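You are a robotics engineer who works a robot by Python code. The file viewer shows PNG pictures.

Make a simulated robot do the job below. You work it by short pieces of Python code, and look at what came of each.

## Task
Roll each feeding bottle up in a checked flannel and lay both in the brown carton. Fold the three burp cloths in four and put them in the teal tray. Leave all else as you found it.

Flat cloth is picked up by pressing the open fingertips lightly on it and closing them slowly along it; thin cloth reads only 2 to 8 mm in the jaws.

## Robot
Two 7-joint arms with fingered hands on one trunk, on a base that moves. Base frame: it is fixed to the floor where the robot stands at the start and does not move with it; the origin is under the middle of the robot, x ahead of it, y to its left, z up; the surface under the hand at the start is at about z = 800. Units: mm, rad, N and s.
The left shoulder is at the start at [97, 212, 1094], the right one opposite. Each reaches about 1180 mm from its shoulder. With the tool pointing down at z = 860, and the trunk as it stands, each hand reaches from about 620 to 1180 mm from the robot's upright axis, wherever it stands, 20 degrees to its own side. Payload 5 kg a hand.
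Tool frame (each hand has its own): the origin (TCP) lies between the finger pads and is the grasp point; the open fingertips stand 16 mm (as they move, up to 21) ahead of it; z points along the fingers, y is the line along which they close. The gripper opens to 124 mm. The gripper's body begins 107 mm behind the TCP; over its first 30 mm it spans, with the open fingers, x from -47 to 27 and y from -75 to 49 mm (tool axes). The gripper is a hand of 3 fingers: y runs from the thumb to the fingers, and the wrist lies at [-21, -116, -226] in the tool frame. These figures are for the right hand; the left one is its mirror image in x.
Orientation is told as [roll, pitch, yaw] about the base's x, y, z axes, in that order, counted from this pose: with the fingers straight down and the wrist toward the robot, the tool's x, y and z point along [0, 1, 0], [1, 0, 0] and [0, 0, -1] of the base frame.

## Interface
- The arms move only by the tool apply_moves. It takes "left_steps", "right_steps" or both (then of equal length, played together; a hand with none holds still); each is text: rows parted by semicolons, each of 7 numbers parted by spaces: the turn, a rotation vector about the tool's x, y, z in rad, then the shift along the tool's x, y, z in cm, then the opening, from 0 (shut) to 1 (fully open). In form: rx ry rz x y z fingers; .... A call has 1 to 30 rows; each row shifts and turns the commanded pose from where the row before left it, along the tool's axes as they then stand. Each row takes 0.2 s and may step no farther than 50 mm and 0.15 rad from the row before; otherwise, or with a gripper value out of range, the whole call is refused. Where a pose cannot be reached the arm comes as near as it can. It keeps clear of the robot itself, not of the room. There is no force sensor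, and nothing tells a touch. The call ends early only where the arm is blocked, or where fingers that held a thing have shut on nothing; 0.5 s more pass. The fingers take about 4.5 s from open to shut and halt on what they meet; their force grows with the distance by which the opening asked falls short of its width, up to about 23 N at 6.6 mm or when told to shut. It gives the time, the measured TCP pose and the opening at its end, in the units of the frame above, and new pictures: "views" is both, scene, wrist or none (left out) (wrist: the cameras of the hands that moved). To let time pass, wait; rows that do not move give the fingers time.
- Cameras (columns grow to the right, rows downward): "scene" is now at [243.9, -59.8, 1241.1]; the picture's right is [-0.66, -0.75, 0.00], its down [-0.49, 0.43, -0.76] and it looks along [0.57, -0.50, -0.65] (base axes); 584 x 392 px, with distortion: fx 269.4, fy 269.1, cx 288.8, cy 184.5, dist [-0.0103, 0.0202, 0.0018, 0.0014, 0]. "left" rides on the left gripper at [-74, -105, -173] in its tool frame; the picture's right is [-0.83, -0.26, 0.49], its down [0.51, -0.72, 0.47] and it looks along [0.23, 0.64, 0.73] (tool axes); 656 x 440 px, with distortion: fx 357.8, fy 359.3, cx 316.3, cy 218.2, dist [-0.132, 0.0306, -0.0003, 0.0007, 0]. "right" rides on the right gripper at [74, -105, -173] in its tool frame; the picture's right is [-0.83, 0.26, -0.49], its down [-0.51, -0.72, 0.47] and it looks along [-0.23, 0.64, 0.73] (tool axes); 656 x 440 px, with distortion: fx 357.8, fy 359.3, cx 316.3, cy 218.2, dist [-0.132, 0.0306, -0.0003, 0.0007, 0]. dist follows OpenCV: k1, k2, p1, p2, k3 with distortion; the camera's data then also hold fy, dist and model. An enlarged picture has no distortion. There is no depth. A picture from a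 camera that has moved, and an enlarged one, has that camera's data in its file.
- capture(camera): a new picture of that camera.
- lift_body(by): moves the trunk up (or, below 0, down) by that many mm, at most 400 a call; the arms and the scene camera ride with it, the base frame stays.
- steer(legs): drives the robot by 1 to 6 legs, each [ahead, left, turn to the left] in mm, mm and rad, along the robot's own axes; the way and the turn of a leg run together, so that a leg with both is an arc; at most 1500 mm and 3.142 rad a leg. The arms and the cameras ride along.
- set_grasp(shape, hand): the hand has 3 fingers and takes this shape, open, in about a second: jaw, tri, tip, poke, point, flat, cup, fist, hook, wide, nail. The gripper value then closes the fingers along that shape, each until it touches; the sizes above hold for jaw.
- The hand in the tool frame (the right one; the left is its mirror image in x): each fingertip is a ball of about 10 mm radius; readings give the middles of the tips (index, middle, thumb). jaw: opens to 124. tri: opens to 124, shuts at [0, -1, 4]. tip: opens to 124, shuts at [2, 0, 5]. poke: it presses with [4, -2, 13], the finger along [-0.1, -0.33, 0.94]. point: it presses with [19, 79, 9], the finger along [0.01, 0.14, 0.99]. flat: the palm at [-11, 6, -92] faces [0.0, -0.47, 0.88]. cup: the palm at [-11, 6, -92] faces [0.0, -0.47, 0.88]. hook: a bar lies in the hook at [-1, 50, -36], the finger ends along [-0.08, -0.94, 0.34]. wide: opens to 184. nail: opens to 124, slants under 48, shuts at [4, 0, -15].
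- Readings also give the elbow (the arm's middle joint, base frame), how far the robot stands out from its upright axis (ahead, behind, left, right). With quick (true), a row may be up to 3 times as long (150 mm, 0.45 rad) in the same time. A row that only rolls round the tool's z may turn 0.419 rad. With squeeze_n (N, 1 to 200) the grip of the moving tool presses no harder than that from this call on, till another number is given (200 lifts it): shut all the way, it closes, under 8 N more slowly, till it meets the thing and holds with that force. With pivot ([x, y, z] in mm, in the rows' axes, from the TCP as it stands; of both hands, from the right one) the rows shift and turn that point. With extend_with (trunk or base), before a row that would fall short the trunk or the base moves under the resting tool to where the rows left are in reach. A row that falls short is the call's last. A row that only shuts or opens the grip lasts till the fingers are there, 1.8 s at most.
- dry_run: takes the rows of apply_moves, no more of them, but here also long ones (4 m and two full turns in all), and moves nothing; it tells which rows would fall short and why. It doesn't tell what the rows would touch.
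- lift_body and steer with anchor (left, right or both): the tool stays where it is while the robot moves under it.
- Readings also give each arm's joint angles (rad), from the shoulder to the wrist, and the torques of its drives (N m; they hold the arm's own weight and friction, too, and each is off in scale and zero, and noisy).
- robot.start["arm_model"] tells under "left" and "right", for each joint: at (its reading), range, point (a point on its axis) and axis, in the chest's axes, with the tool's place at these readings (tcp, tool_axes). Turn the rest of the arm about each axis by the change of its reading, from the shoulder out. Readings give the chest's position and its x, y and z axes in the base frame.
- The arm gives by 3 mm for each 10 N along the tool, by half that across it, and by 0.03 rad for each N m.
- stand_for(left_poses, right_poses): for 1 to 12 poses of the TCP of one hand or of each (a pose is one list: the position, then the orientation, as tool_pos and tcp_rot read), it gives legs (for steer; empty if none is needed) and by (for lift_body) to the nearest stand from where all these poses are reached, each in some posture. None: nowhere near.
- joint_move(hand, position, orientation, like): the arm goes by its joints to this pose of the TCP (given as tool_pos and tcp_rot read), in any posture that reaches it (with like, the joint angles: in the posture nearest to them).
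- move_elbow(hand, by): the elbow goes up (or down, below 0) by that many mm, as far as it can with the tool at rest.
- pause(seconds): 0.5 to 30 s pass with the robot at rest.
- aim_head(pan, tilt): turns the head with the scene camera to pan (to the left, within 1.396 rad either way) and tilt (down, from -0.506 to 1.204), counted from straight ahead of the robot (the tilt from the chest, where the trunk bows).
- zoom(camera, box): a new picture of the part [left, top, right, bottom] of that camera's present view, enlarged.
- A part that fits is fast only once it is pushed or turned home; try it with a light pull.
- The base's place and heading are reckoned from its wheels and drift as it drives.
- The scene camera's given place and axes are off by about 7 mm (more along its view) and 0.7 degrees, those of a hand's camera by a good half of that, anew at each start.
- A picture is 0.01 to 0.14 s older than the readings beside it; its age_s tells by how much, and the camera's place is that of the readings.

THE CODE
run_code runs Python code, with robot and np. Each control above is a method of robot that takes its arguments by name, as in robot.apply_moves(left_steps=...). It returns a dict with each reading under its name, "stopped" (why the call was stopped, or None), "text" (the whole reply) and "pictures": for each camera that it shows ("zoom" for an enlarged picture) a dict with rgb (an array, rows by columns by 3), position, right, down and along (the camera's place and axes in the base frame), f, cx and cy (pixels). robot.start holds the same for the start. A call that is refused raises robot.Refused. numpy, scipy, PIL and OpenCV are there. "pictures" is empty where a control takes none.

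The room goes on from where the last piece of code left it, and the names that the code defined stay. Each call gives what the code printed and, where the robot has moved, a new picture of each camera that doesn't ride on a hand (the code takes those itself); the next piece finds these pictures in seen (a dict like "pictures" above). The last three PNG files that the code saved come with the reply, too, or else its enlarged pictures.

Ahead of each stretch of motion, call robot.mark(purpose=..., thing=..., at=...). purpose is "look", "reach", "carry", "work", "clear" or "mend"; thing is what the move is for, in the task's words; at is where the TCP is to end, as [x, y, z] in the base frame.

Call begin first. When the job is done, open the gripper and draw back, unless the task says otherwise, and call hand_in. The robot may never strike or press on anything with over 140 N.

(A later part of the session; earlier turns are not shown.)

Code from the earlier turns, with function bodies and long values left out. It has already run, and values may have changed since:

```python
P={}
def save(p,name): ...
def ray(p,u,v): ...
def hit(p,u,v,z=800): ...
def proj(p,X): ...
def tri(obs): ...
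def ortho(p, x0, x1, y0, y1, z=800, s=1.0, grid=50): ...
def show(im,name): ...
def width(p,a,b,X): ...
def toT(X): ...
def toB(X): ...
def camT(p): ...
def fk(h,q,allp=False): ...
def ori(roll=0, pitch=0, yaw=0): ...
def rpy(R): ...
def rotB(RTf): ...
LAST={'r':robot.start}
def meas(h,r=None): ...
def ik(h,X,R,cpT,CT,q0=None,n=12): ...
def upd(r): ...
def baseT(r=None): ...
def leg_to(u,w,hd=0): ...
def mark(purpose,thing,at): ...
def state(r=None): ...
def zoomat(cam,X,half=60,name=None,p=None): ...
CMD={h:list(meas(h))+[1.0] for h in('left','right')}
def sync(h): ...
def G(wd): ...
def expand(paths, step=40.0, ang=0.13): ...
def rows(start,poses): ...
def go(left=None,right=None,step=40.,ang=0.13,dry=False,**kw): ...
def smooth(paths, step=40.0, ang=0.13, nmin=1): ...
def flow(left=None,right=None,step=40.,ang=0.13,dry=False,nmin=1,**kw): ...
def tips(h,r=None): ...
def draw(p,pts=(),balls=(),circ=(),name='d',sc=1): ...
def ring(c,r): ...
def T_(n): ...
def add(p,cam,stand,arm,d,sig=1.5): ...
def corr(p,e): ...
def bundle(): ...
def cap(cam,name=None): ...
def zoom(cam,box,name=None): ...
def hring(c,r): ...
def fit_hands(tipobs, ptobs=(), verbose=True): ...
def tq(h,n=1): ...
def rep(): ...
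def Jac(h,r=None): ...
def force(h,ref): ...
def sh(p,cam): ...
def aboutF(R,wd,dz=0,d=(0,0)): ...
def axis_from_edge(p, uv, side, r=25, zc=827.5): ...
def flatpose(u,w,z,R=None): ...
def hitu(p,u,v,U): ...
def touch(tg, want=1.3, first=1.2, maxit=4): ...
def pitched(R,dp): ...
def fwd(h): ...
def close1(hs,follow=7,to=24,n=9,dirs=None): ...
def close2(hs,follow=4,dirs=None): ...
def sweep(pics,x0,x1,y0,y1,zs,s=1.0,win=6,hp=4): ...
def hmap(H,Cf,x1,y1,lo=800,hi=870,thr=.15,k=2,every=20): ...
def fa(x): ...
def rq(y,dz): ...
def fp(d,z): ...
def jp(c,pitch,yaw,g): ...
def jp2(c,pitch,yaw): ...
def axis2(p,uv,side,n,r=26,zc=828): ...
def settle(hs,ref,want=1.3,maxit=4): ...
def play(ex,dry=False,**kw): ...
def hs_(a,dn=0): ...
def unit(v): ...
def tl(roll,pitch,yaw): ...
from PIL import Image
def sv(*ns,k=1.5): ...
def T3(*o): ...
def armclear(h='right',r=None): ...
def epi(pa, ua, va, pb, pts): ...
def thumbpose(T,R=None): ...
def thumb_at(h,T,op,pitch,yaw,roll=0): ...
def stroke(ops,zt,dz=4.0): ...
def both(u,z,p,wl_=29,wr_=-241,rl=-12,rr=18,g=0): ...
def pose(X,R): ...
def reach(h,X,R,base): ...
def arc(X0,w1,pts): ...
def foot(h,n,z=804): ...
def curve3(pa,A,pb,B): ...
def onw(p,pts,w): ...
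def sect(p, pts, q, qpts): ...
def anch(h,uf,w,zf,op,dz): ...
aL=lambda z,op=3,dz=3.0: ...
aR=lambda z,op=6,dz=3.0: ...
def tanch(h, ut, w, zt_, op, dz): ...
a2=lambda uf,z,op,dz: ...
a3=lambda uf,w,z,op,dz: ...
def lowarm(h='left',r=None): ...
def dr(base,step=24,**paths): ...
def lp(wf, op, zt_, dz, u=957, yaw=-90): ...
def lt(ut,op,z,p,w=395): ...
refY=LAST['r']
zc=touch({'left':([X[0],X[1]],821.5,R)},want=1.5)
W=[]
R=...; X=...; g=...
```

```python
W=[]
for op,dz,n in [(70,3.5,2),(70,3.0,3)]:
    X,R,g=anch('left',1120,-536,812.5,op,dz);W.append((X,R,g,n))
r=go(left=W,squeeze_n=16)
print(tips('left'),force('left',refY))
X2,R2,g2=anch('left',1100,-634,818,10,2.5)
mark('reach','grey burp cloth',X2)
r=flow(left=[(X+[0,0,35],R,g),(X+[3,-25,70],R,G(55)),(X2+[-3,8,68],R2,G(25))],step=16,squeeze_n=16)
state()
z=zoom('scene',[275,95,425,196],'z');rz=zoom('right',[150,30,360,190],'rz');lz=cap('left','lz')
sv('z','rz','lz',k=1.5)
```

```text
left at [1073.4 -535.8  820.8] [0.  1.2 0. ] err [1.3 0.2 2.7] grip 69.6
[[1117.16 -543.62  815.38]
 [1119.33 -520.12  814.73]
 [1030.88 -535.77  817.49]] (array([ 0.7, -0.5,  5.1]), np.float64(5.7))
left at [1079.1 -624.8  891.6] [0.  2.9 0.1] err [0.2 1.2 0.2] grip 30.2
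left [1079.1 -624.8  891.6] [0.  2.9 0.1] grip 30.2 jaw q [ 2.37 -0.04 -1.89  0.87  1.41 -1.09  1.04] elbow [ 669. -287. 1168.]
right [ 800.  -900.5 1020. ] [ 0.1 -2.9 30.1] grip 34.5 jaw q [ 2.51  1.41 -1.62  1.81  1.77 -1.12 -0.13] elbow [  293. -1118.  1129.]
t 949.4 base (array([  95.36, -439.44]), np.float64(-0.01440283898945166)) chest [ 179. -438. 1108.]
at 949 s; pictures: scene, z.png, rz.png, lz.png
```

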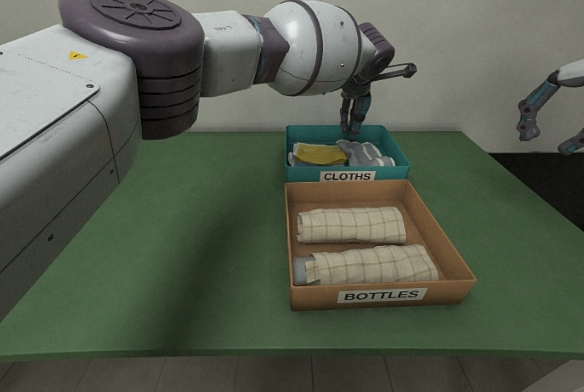

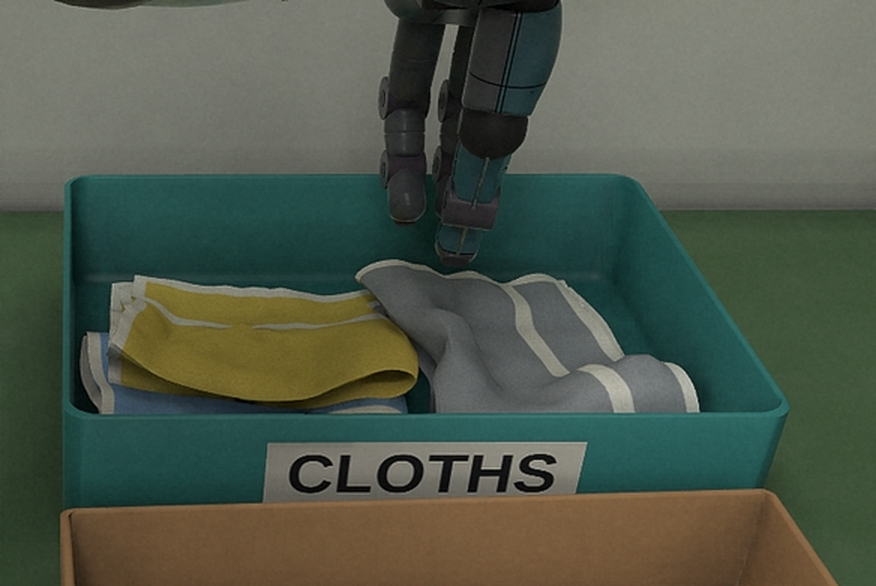

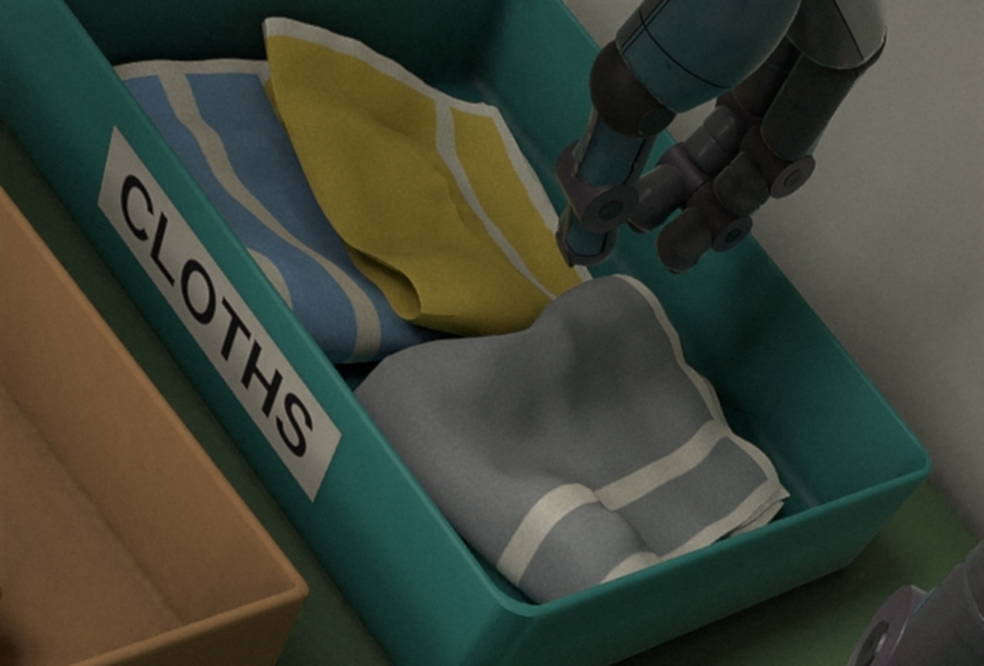

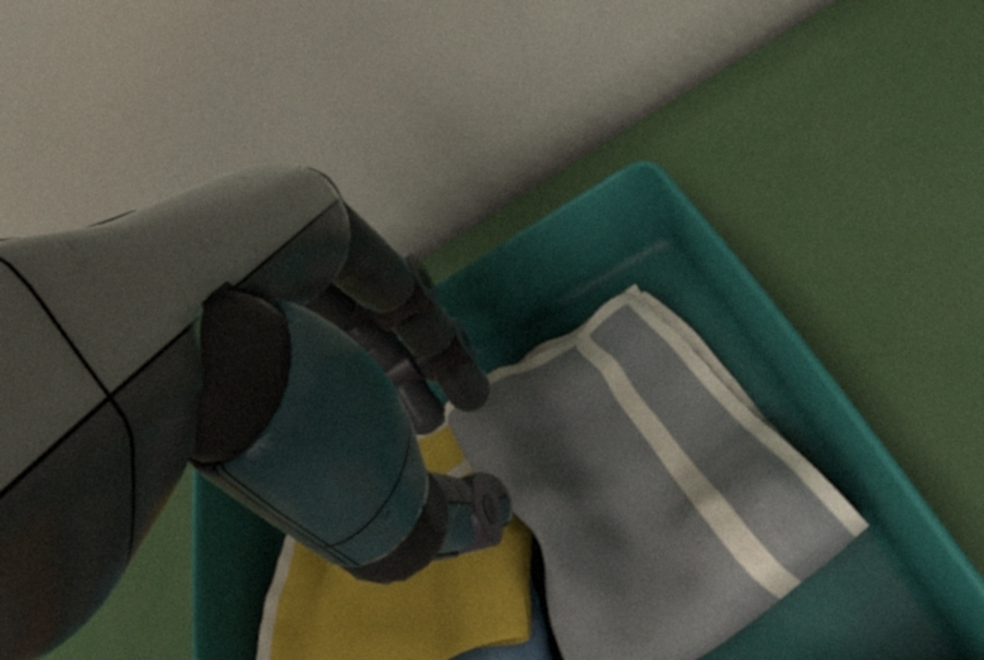

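```python
X,R,g=anch('left',1115,-641,818,10,3)
r=flow(left=[(X+[0,0,35],R,g),(X+[0,0,12],R,g)],step=14,squeeze_n=16)
mark('work','grey burp cloth',X)
refG=LAST['r']
zc=touch({'left':([X[0],X[1]],821.0,R)},want=1.5)
print(zc,tips('left'),force('left',refG))
z=zoom('scene',[275,95,425,196],'z');rz=zoom('right',[150,30,360,190],'rz');lz=cap('left','lz')
sv('z','rz','lz',k=1.5)
```

```text
left at [1097.8 -640.2  835.7] [0.  3.7 0. ] err [0.8 0.8 0.1] grip 13.3
STOPPED: stopped in row 2 (left hand): the held thing left the tool; the commanded pose is now the measured one
time: 951.9
left_tool_pos: [867.7, -929.7, 824.1]
left_tcp_rot: [0.0, 0.064, -0.291]
left_grip_width: 7.5
left_shape: jaw
left_fingertips: [[-7.4, 14.9, 5.4], [15.1, 14.1, 4.5], [-0.4, -16.1, 3.8]]
left_joint angles: [2.173, -0.117, -1.649, 0.684, 1.159, -1.126, 0.934]
left_joint torques: [52.79, -0.43, 11.69, 0.03, -0.73, 0.63, -0.03]
left_elbow: [546.1, -502.0, 1084.0]
right_tool_pos: [507.4, -1093.1, 1019.1]
right_tcp_rot: [0.002, -0.051, 0.234]
right_grip_width: 34.5
right_shape: jaw
right_fingertips: [[7.9, 26.7, 5.4], [-15.5, 27.4, 4.2], [0.2, -27.3, 4.6]]
right_joint angles: [2.508, 1.412, -1.62, 1.813, 1.773, -1.122, -0.131]
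right_joint torques: [28.02, -15.32, 12.84, -3.24, 0.47, 1.54, 0.32]
right_elbow: [-41.0, -1155.0, 1128.8]
left joints allow a turn about the tool's z of: [0.873, -0.524]
trunk travel left (down, up): [-285.0, 278.0]
robot x, y, heading: [-35.0, -448.3, -0.306]
stands out: [1070.0, 300.0, 280.0, 750.0]
chest position: [45.8, -471.6, 1107.6]
chest axes: [[0.7749, -0.2432, -0.5834], [0.2994, 0.9541, 0.0], [0.5567, -0.1746, 0.8122]]
head pan, tilt: [-0.002, 0.648]
stopped in row 2 (left hand): the held thing left the tool; the commanded pose is now the measured one
left at [1098.3 -641.   824.1] [0.  3.7 0. ] err [0. 0. 0.] grip 7.5
   left z 824.1 err 0.0 F 0.9
left at [1098.1 -640.6  823.6] [-0.   3.6  0. ] err [-0.2  0.5  1.6] grip 7.5
   left z 823.6 err 1.6 F 2.7
{'left': np.float64(823.5999999999999)} [[1112.64 -647.95  817.27]
 [1112.25 -625.45  817.7 ]
 [1081.8  -640.96  820.82]] (array([0.2, 0.5, 2.7]), np.float64(2.7))
at 952 s; pictures: scene, z.png, rz.png, lz.png
```

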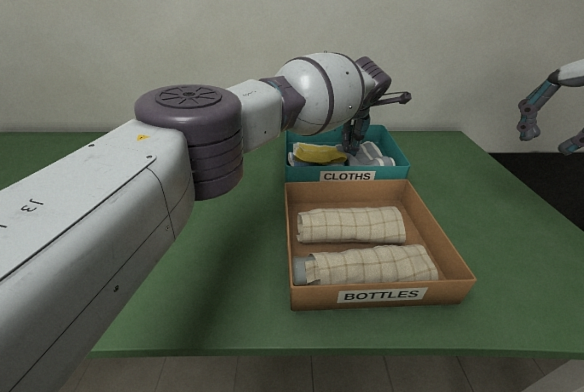

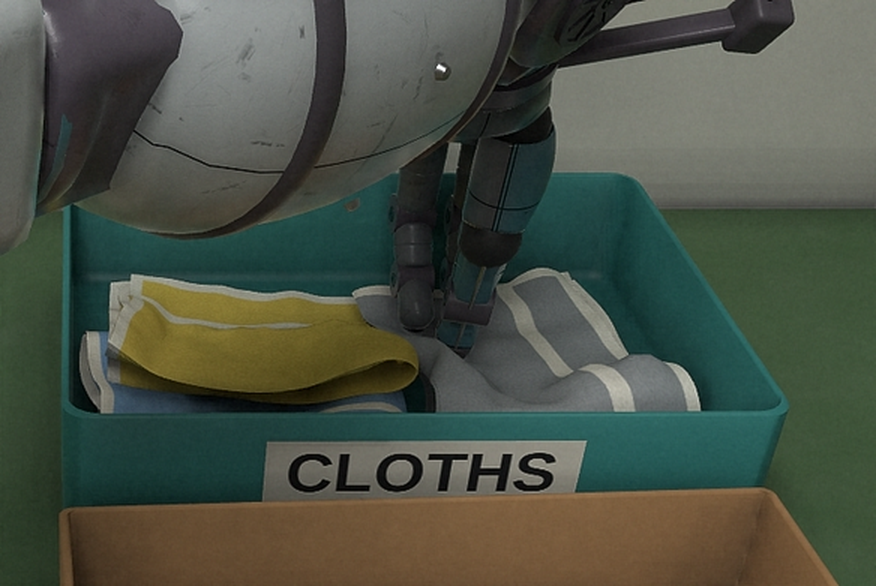

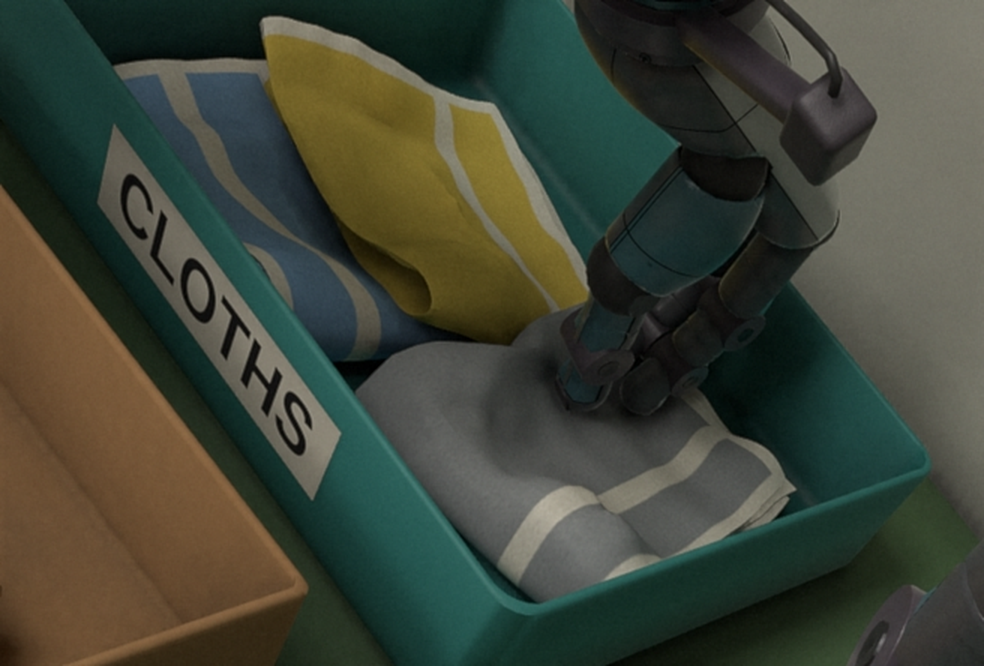

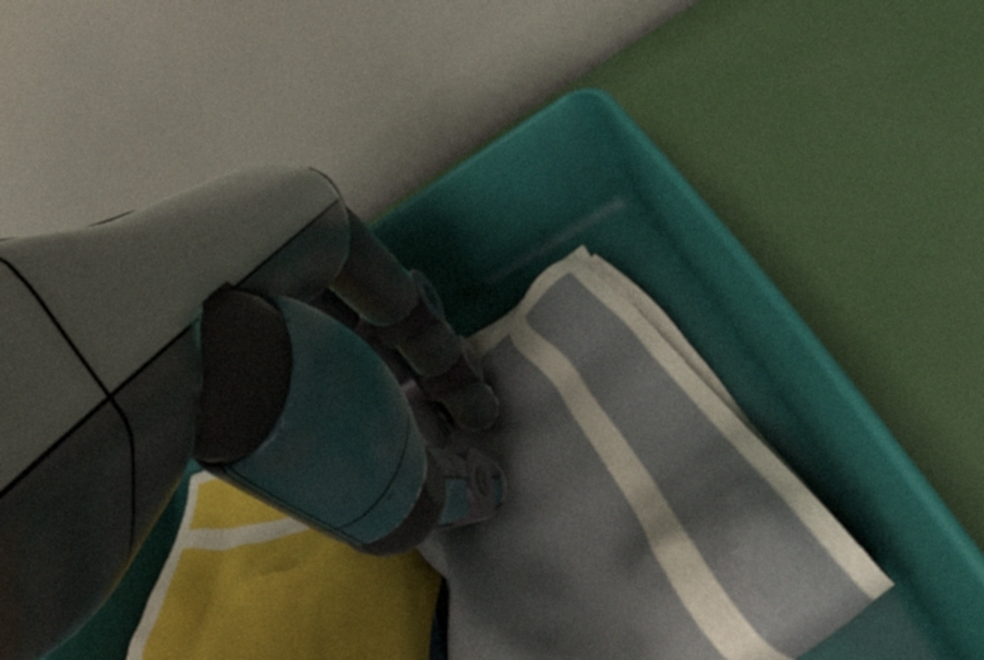

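```python
print(armclear('left'))
W=[]
for op,dz in [(18,3.5),(26,4),(34,4),(42,4),(50,4),(58,4),(66,4),(74,4),(82,3.5)]:
    X,R,g=anch('left',1115,-641,815.0,op,dz);W.append((X,R,g,2))
mark('work','grey burp cloth',X)
r=go(left=W,squeeze_n=16)
print(tips('left'),force('left',refG),armclear('left'))
z=zoom('scene',[275,95,425,196],'z');rz=zoom('right',[150,30,360,190],'rz');lz=cap('left','lz')
sv('z','rz','lz',k=1.5)
```

```text
([99, 98], array([ 667., -324., 1083.]), array([ 997., -620., 1056.]))
left at [1060.4 -640.5  823.6] [ 0.3  0.8 -0.1] err [-0.7  0.5  2.7] grip 83.5
[[1109.91 -648.94  817.96]
 [1111.54 -625.74  818.06]
 [1009.04 -640.6   820.02]] (array([ 2.8, -0.3,  2.4]), np.float64(4.4)) ([92, 98], array([ 675., -274., 1088.]), array([ 948., -620., 1051.]))
at 958 s; pictures: scene, z.png, rz.png, lz.png
```

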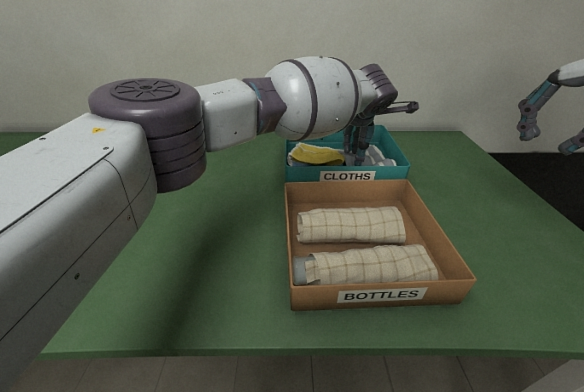

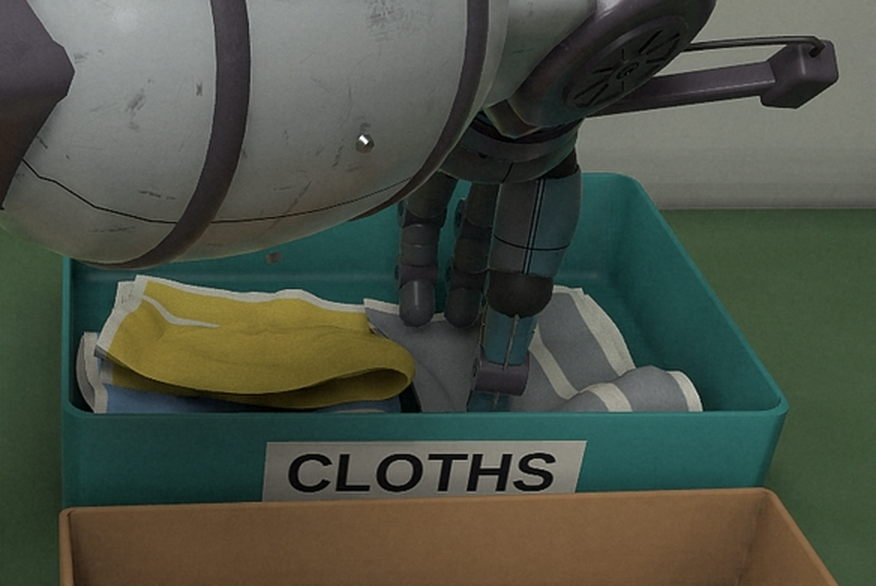

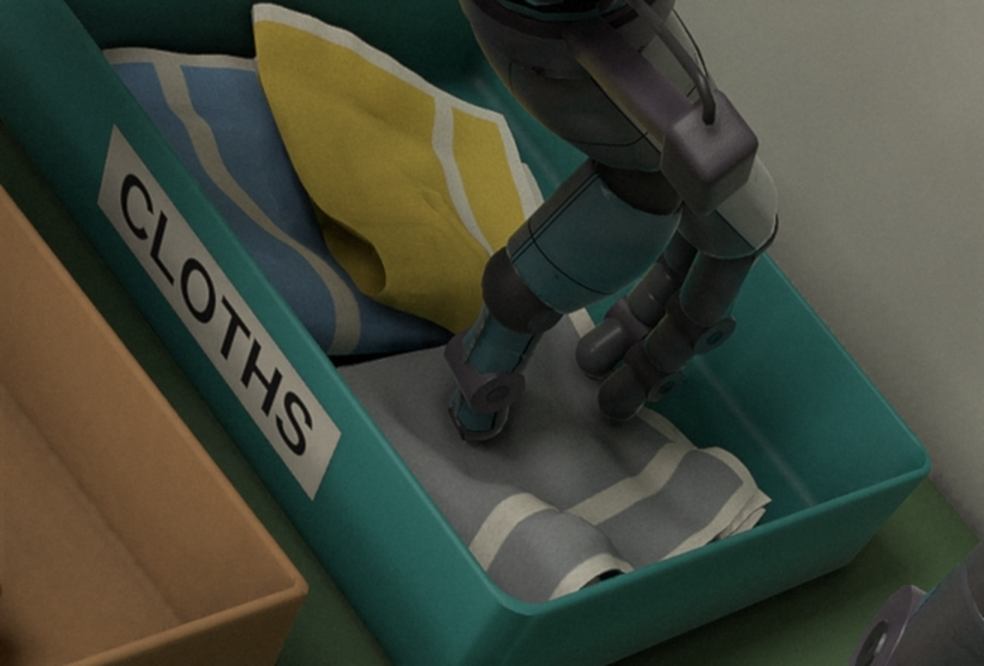

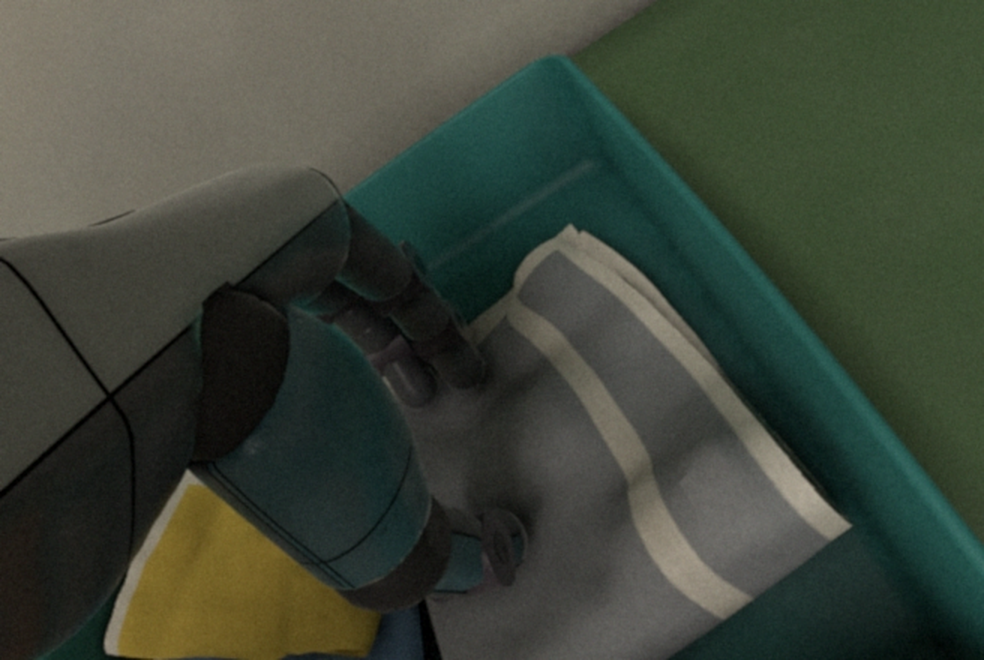

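```python
X,R,g=CMD['left']
mark('clear','grey burp cloth',[1040,-620,930])
r=flow(left=[(X+[0,0,30],R,g),([1050,-635,885],R,G(75)),([1040,-620,930],R,G(65))],step=18,squeeze_n=16)
state()
z=zoom('scene',[275,95,425,196],'z');rz=zoom('right',[150,30,360,190],'rz');lz=cap('left','lz')
sv('z','rz','lz',k=1.5)
```

```text
left at [1039.7 -619.8  930.7] [0.1 1.3 0. ] err [-0.3  0.2  0.7] grip 64.7
left [1039.7 -619.8  930.7] [0.1 1.3 0. ] grip 64.7 jaw q [ 2.29  0.07 -1.59  1.1   1.11 -1.3   1.11] elbow [ 675. -236. 1143.]
right [ 799.8 -901.  1019.3] [ 0.1 -2.9 30.1] grip 34.5 jaw q [ 2.51  1.41 -1.62  1.81  1.77 -1.12 -0.13] elbow [  293. -1118.  1130.]
t 959.8 base (array([  95.36, -439.44]), np.float64(-0.01440283898945166)) chest [ 179. -439. 1109.]
at 960 s; pictures: scene, z.png, rz.png, lz.png
```

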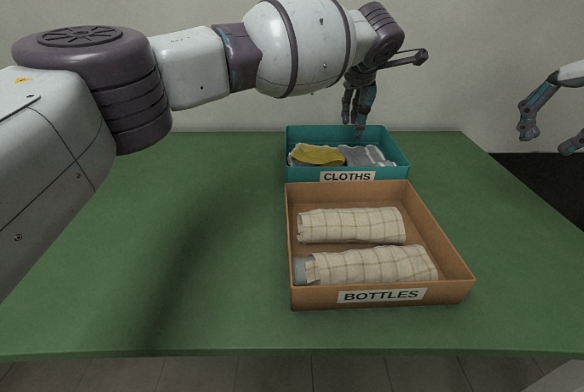

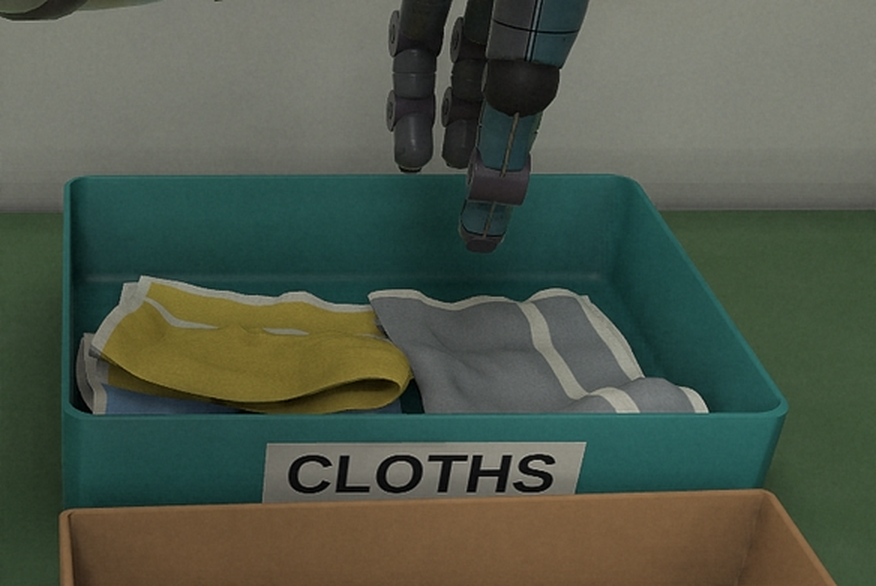

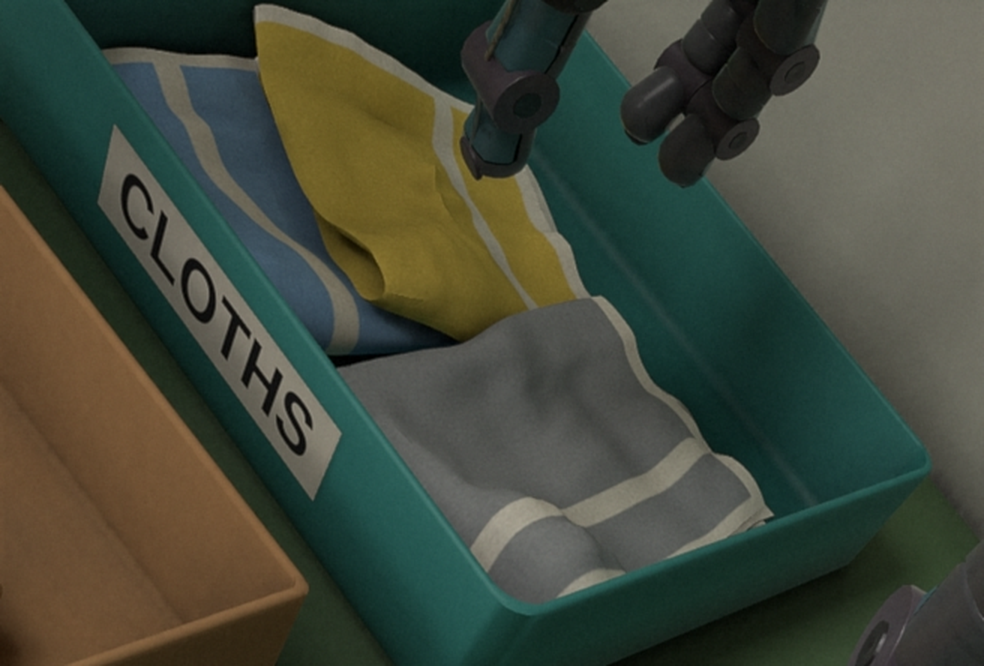

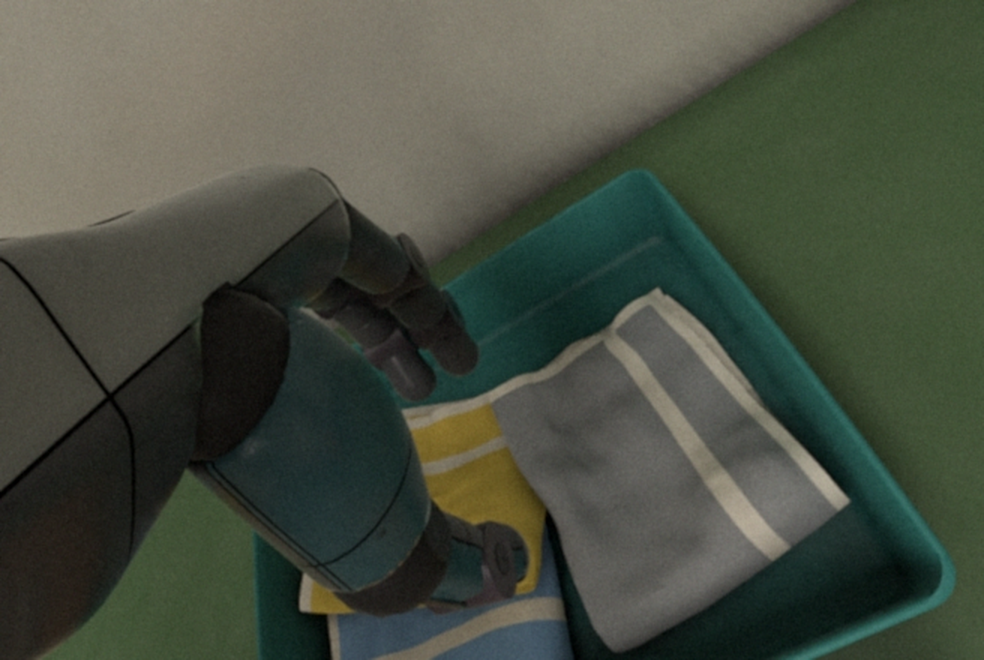

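```python
zs=P['z'];lz=sh(P['lz'],'left');rz=sh(P['rz'],'right')
print('yellow top corner',T3((zs,91,347),(rz,256,10)),T3((lz,300,612),(rz,256,10)))
print('yellow spine corner',T3((zs,404,385),(rz,378,298)))
print('grey bump',T3((zs,612,392),(rz,520,503)))
print('grey spine hem corner',hit(lz,848/1.5,502/1.5,820),'tube corner',hit(lz,615/1.5,650/1.5,815))
l2=zoom('left',[170,300,470,440],'l2');sv('l2')
o=ortho(sh(cap('left'),'left'),930,1190,-760,-430,z=818,s=2.5);Image.fromarray(o).save('/tmp/o2.png')
o=ortho(sh(cap('right'),'right'),930,1190,-760,-430,z=818,s=2.5);Image.fromarray(o).save('/tmp/o.png')
```

```text
yellow top corner (array([1039.31, -448.2 ,  842.81]), [0.8, 0.8]) (array([1040.91, -444.25,  840.74]), [1.5, 1.5])
yellow spine corner (array([ 998.91, -597.95,  841.91]), [3.3, 3.3])
grey bump (array([ 994.11, -696.81,  840.53]), [3.0, 3.0])
grey spine hem corner [ 979.53 -741.98  820.  ] tube corner [ 964.01 -614.58  815.  ]
at 960 s; pictures: l2.png, o2.png, o.png
```

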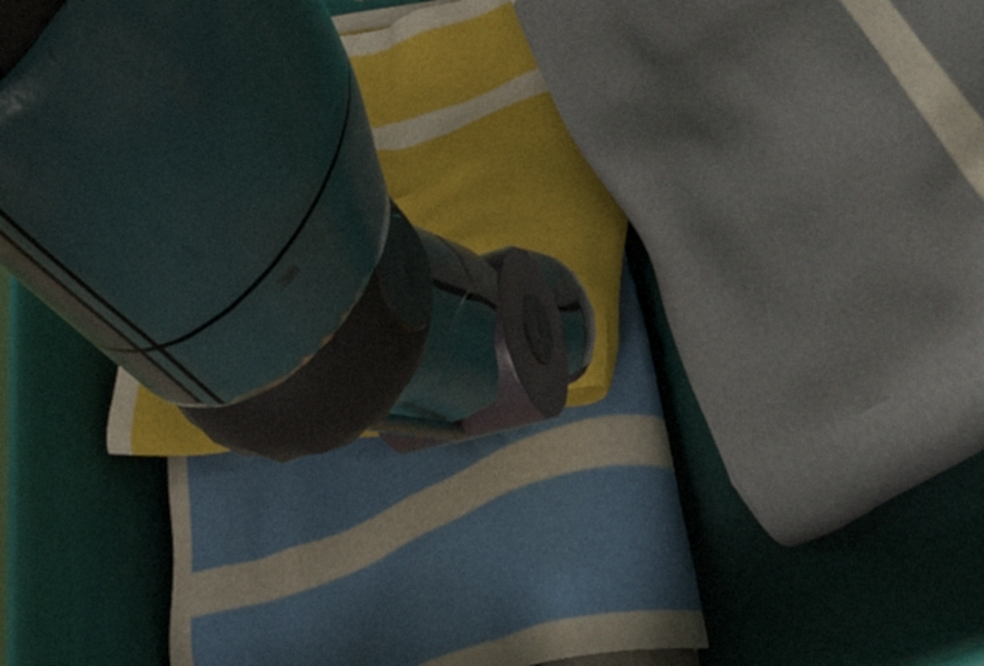

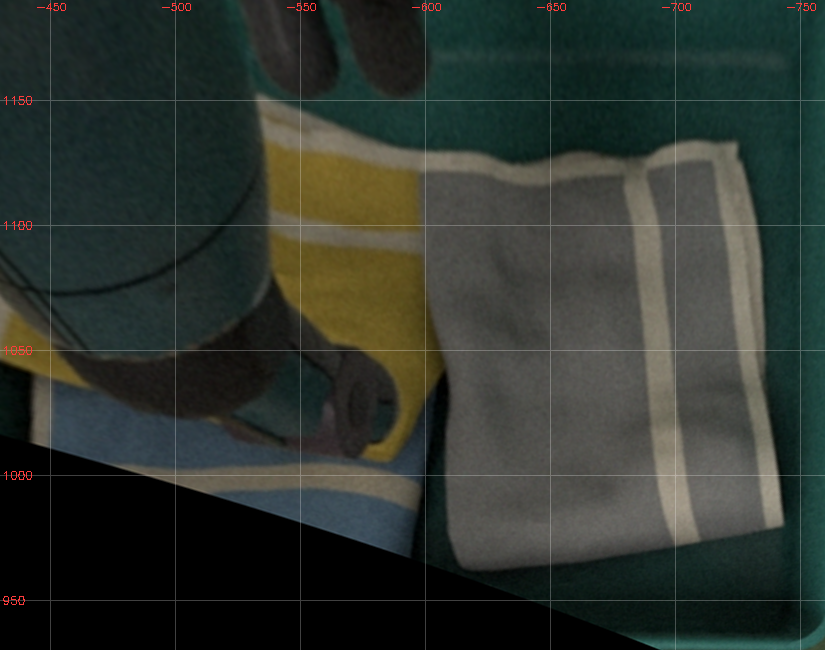

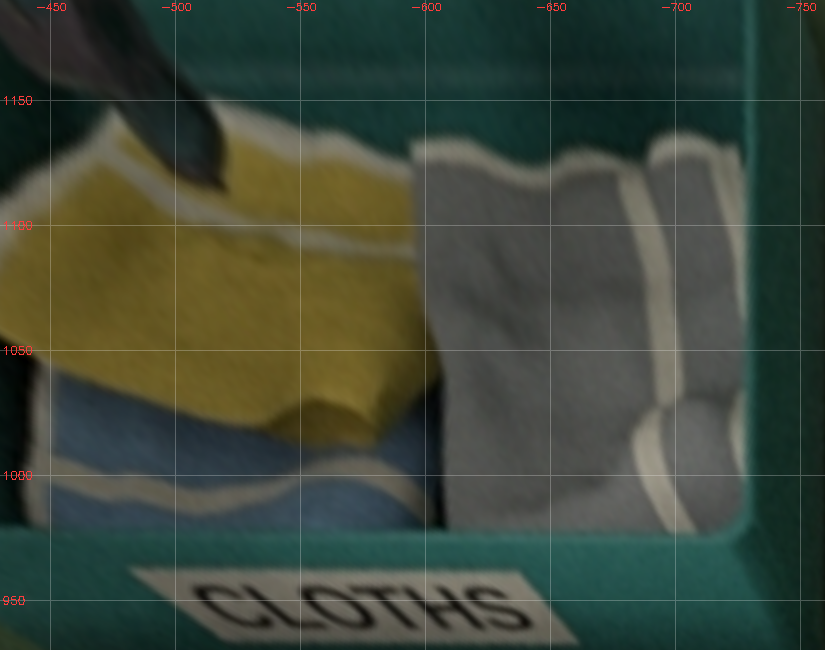

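```python
z=zoom('scene',[280,190,460,311],'z');z2=zoom('scene',[284,238,354,292],'z2');rr=cap('right','rr');sv('z','z2','rr')
```

```text
at 960 s; pictures: z.png, z2.png, rr.png
```

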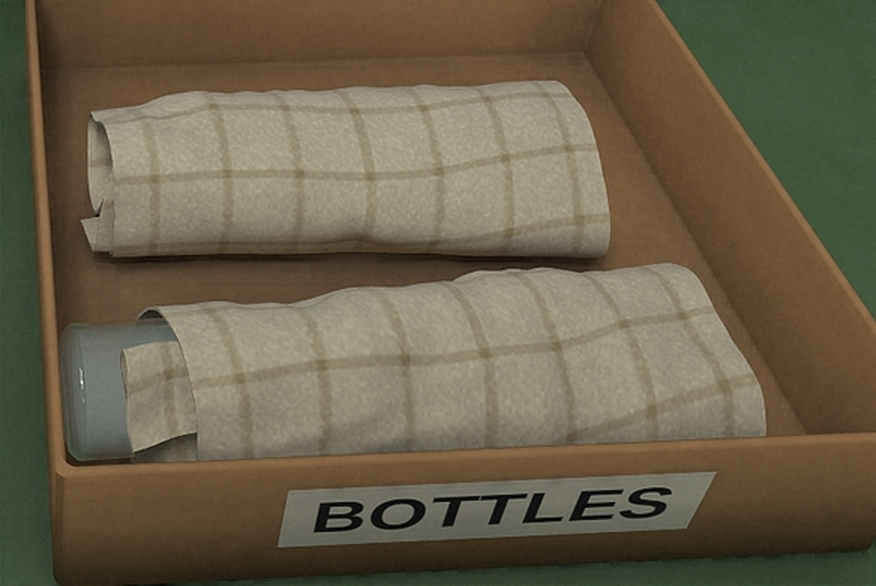

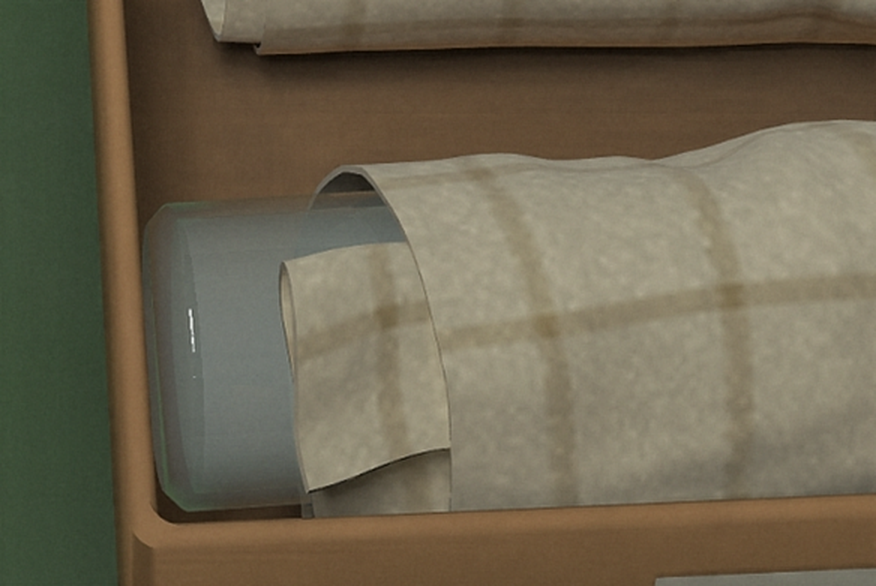

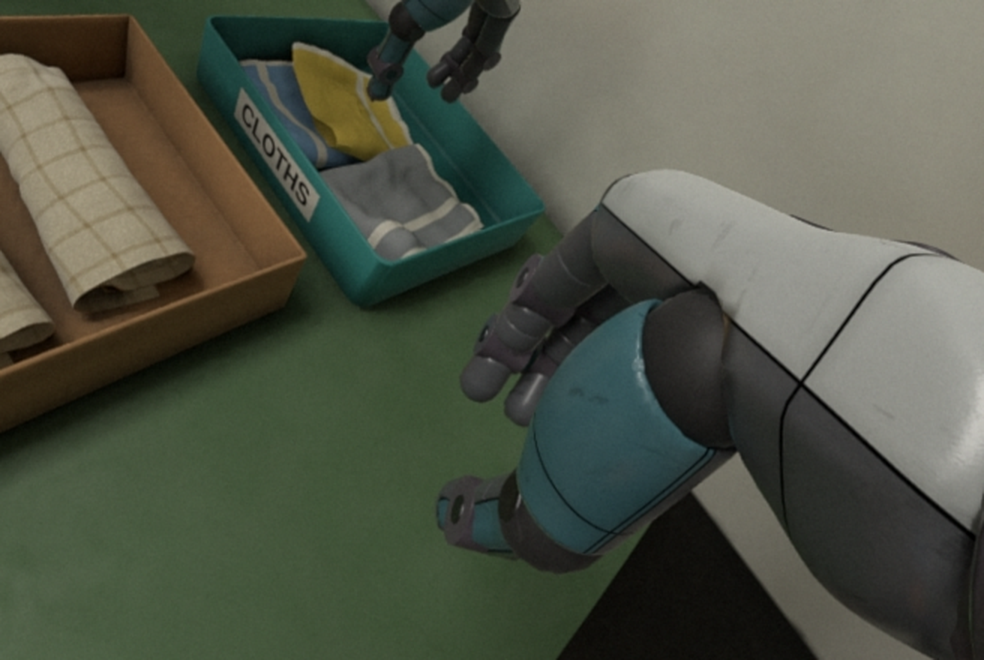

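```python
Rb=ori(0,-18,-90)
def thumb_tcp(T,R,op): 
    s=10.8+0.495*op
    return np.array(T,float)-R@np.array([0,-s,3.0])
Xb=thumb_tcp([680,-455,915],Rb,110)
b=baseT()[0]
print(Xb,dr(b,step=40,left=[([1000,-540,975],ori(0,-3,-50)),([850,-520,990],ori(0,-12,-80)),(Xb,Rb),(Xb+[0,0,-65],Rb),(Xb+[0,-50,-75],ori(0,-25,-90))]))
mark('reach','near feeding bottle',Xb)
r=flow(left=[([1000,-545,975],ori(0,-3,-50),G(85))],step=30,ang=0.13,squeeze_n=16)
l=cap('left','l');sv('l');print(armclear('left'))
```

```text
[ 680.   -516.13  938.02] every row is in reach
left at [ 999.6 -544.5  975.1] [ -0.1  -3.2 -50.1] err [-0.4  0.5  0.1] grip 84.1
([218, 229], array([ 659.,  -94., 1116.]), array([ 934., -432., 1194.]))
at 962 s; pictures: scene, l.png, l.png
```

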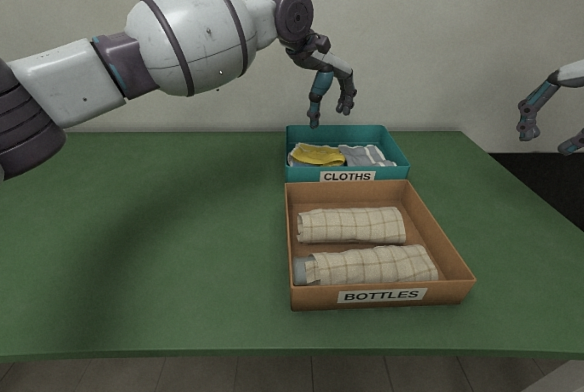

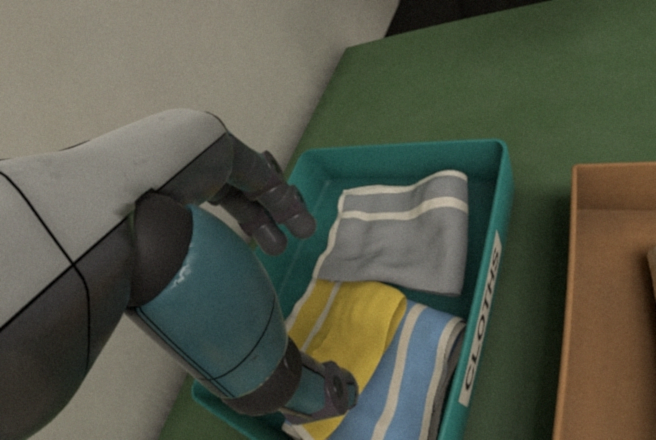

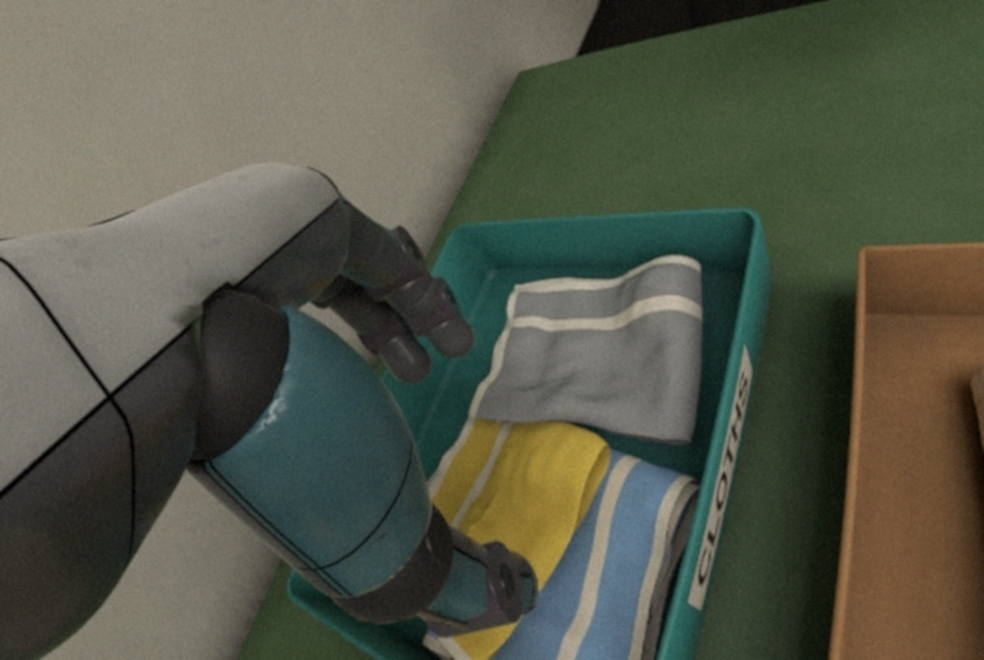

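```python
r=flow(left=[([850,-520,985],ori(0,-12,-80),G(100)),(Xb,Rb,G(110))],step=32,ang=0.13,squeeze_n=16)
state();print(tips('left'),armclear('left'),lowarm('left'))
l=cap('left','l');z=zoom('scene',[260,190,400,300],'z');sv('l','z')
```

```text
left at [ 679.2 -516.4  939.1] [ -0.  -18.1 -89.8] err [-0.8 -0.3  1.1] grip 108.7
left [ 679.2 -516.4  939.1] [ -0.  -18.1 -89.8] grip 108.7 jaw q [ 1.96  0.76 -1.24  2.12  1.76 -0.86 -0.3 ] elbow [ 564.   74. 1021.]
right [ 799.9 -901.1 1019.4] [ 0.1 -2.9 30.1] grip 34.5 jaw q [ 2.51  1.41 -1.62  1.81  1.77 -1.12 -0.13] elbow [  294. -1118.  1128.]
t 964.3 base (array([  95.36, -439.44]), np.float64(-0.01440283898945166)) chest [ 180. -438. 1107.]
[[ 670.45 -578.91  954.36]
 [ 694.05 -579.62  953.88]
 [ 679.13 -454.09  915.77]] ([181, 294], array([ 564.,   74., 1021.]), array([ 700., -336., 1118.])) (153, array([ 564.,   74., 1021.]))
at 964 s; pictures: scene, z.png, l.png, z.png
```

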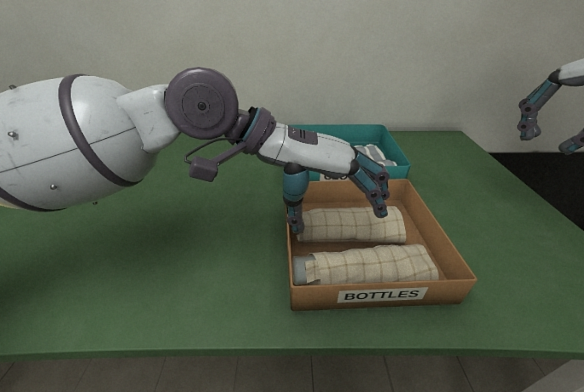

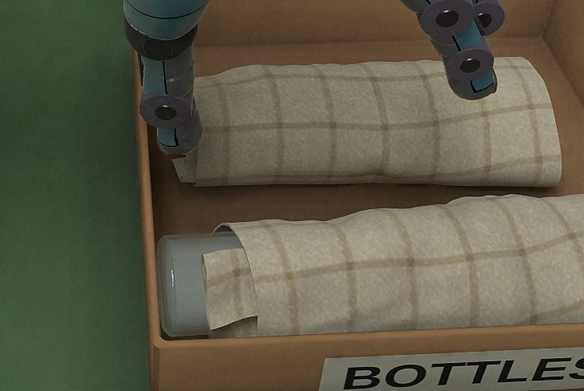

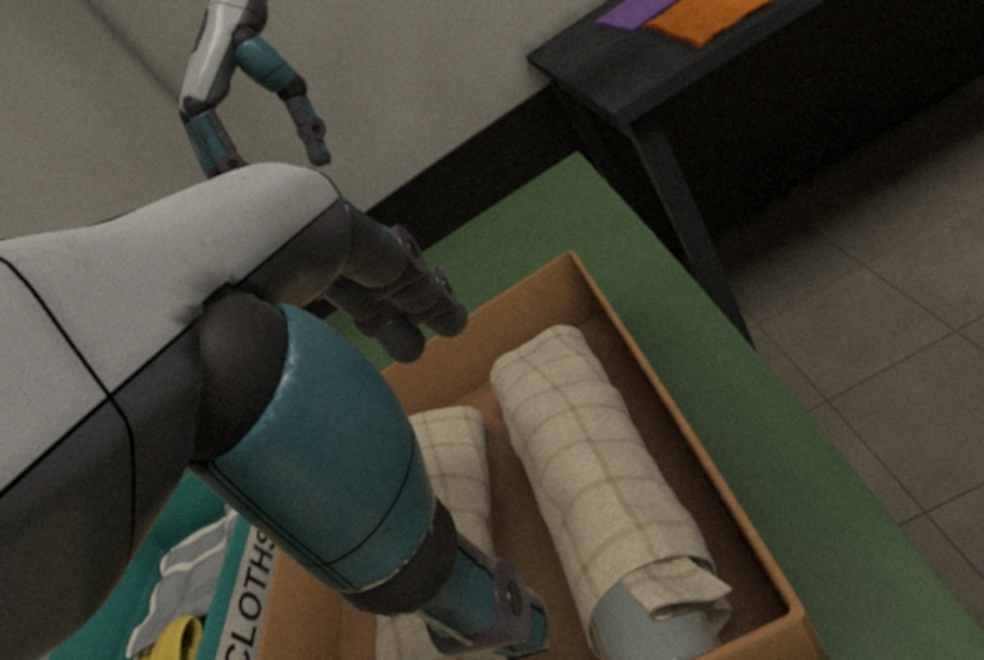

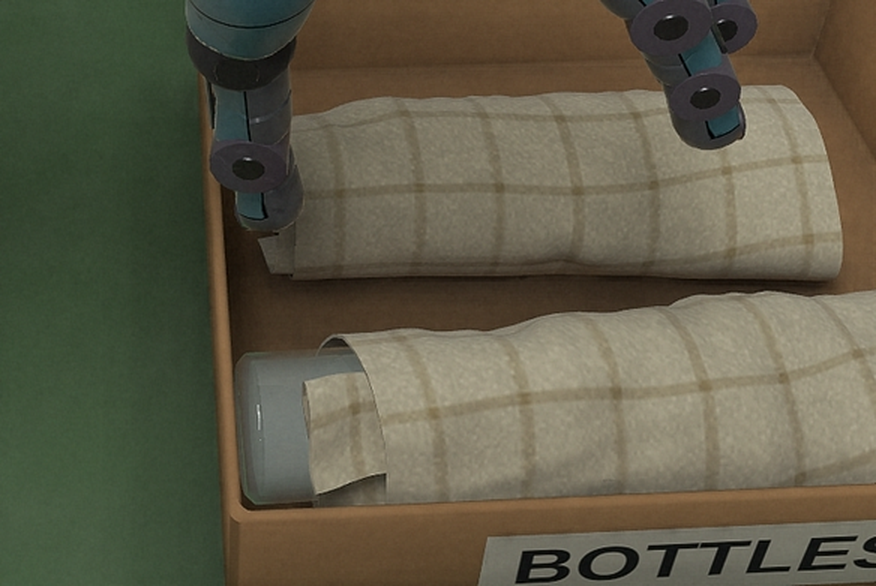

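```python
lz=zoom('left',[375,335,545,440],'lz');z=zoom('scene',[284,238,354,292],'z');sv('lz','z')
```

```text
at 964 s; pictures: z.png, lz.png, z.png
```

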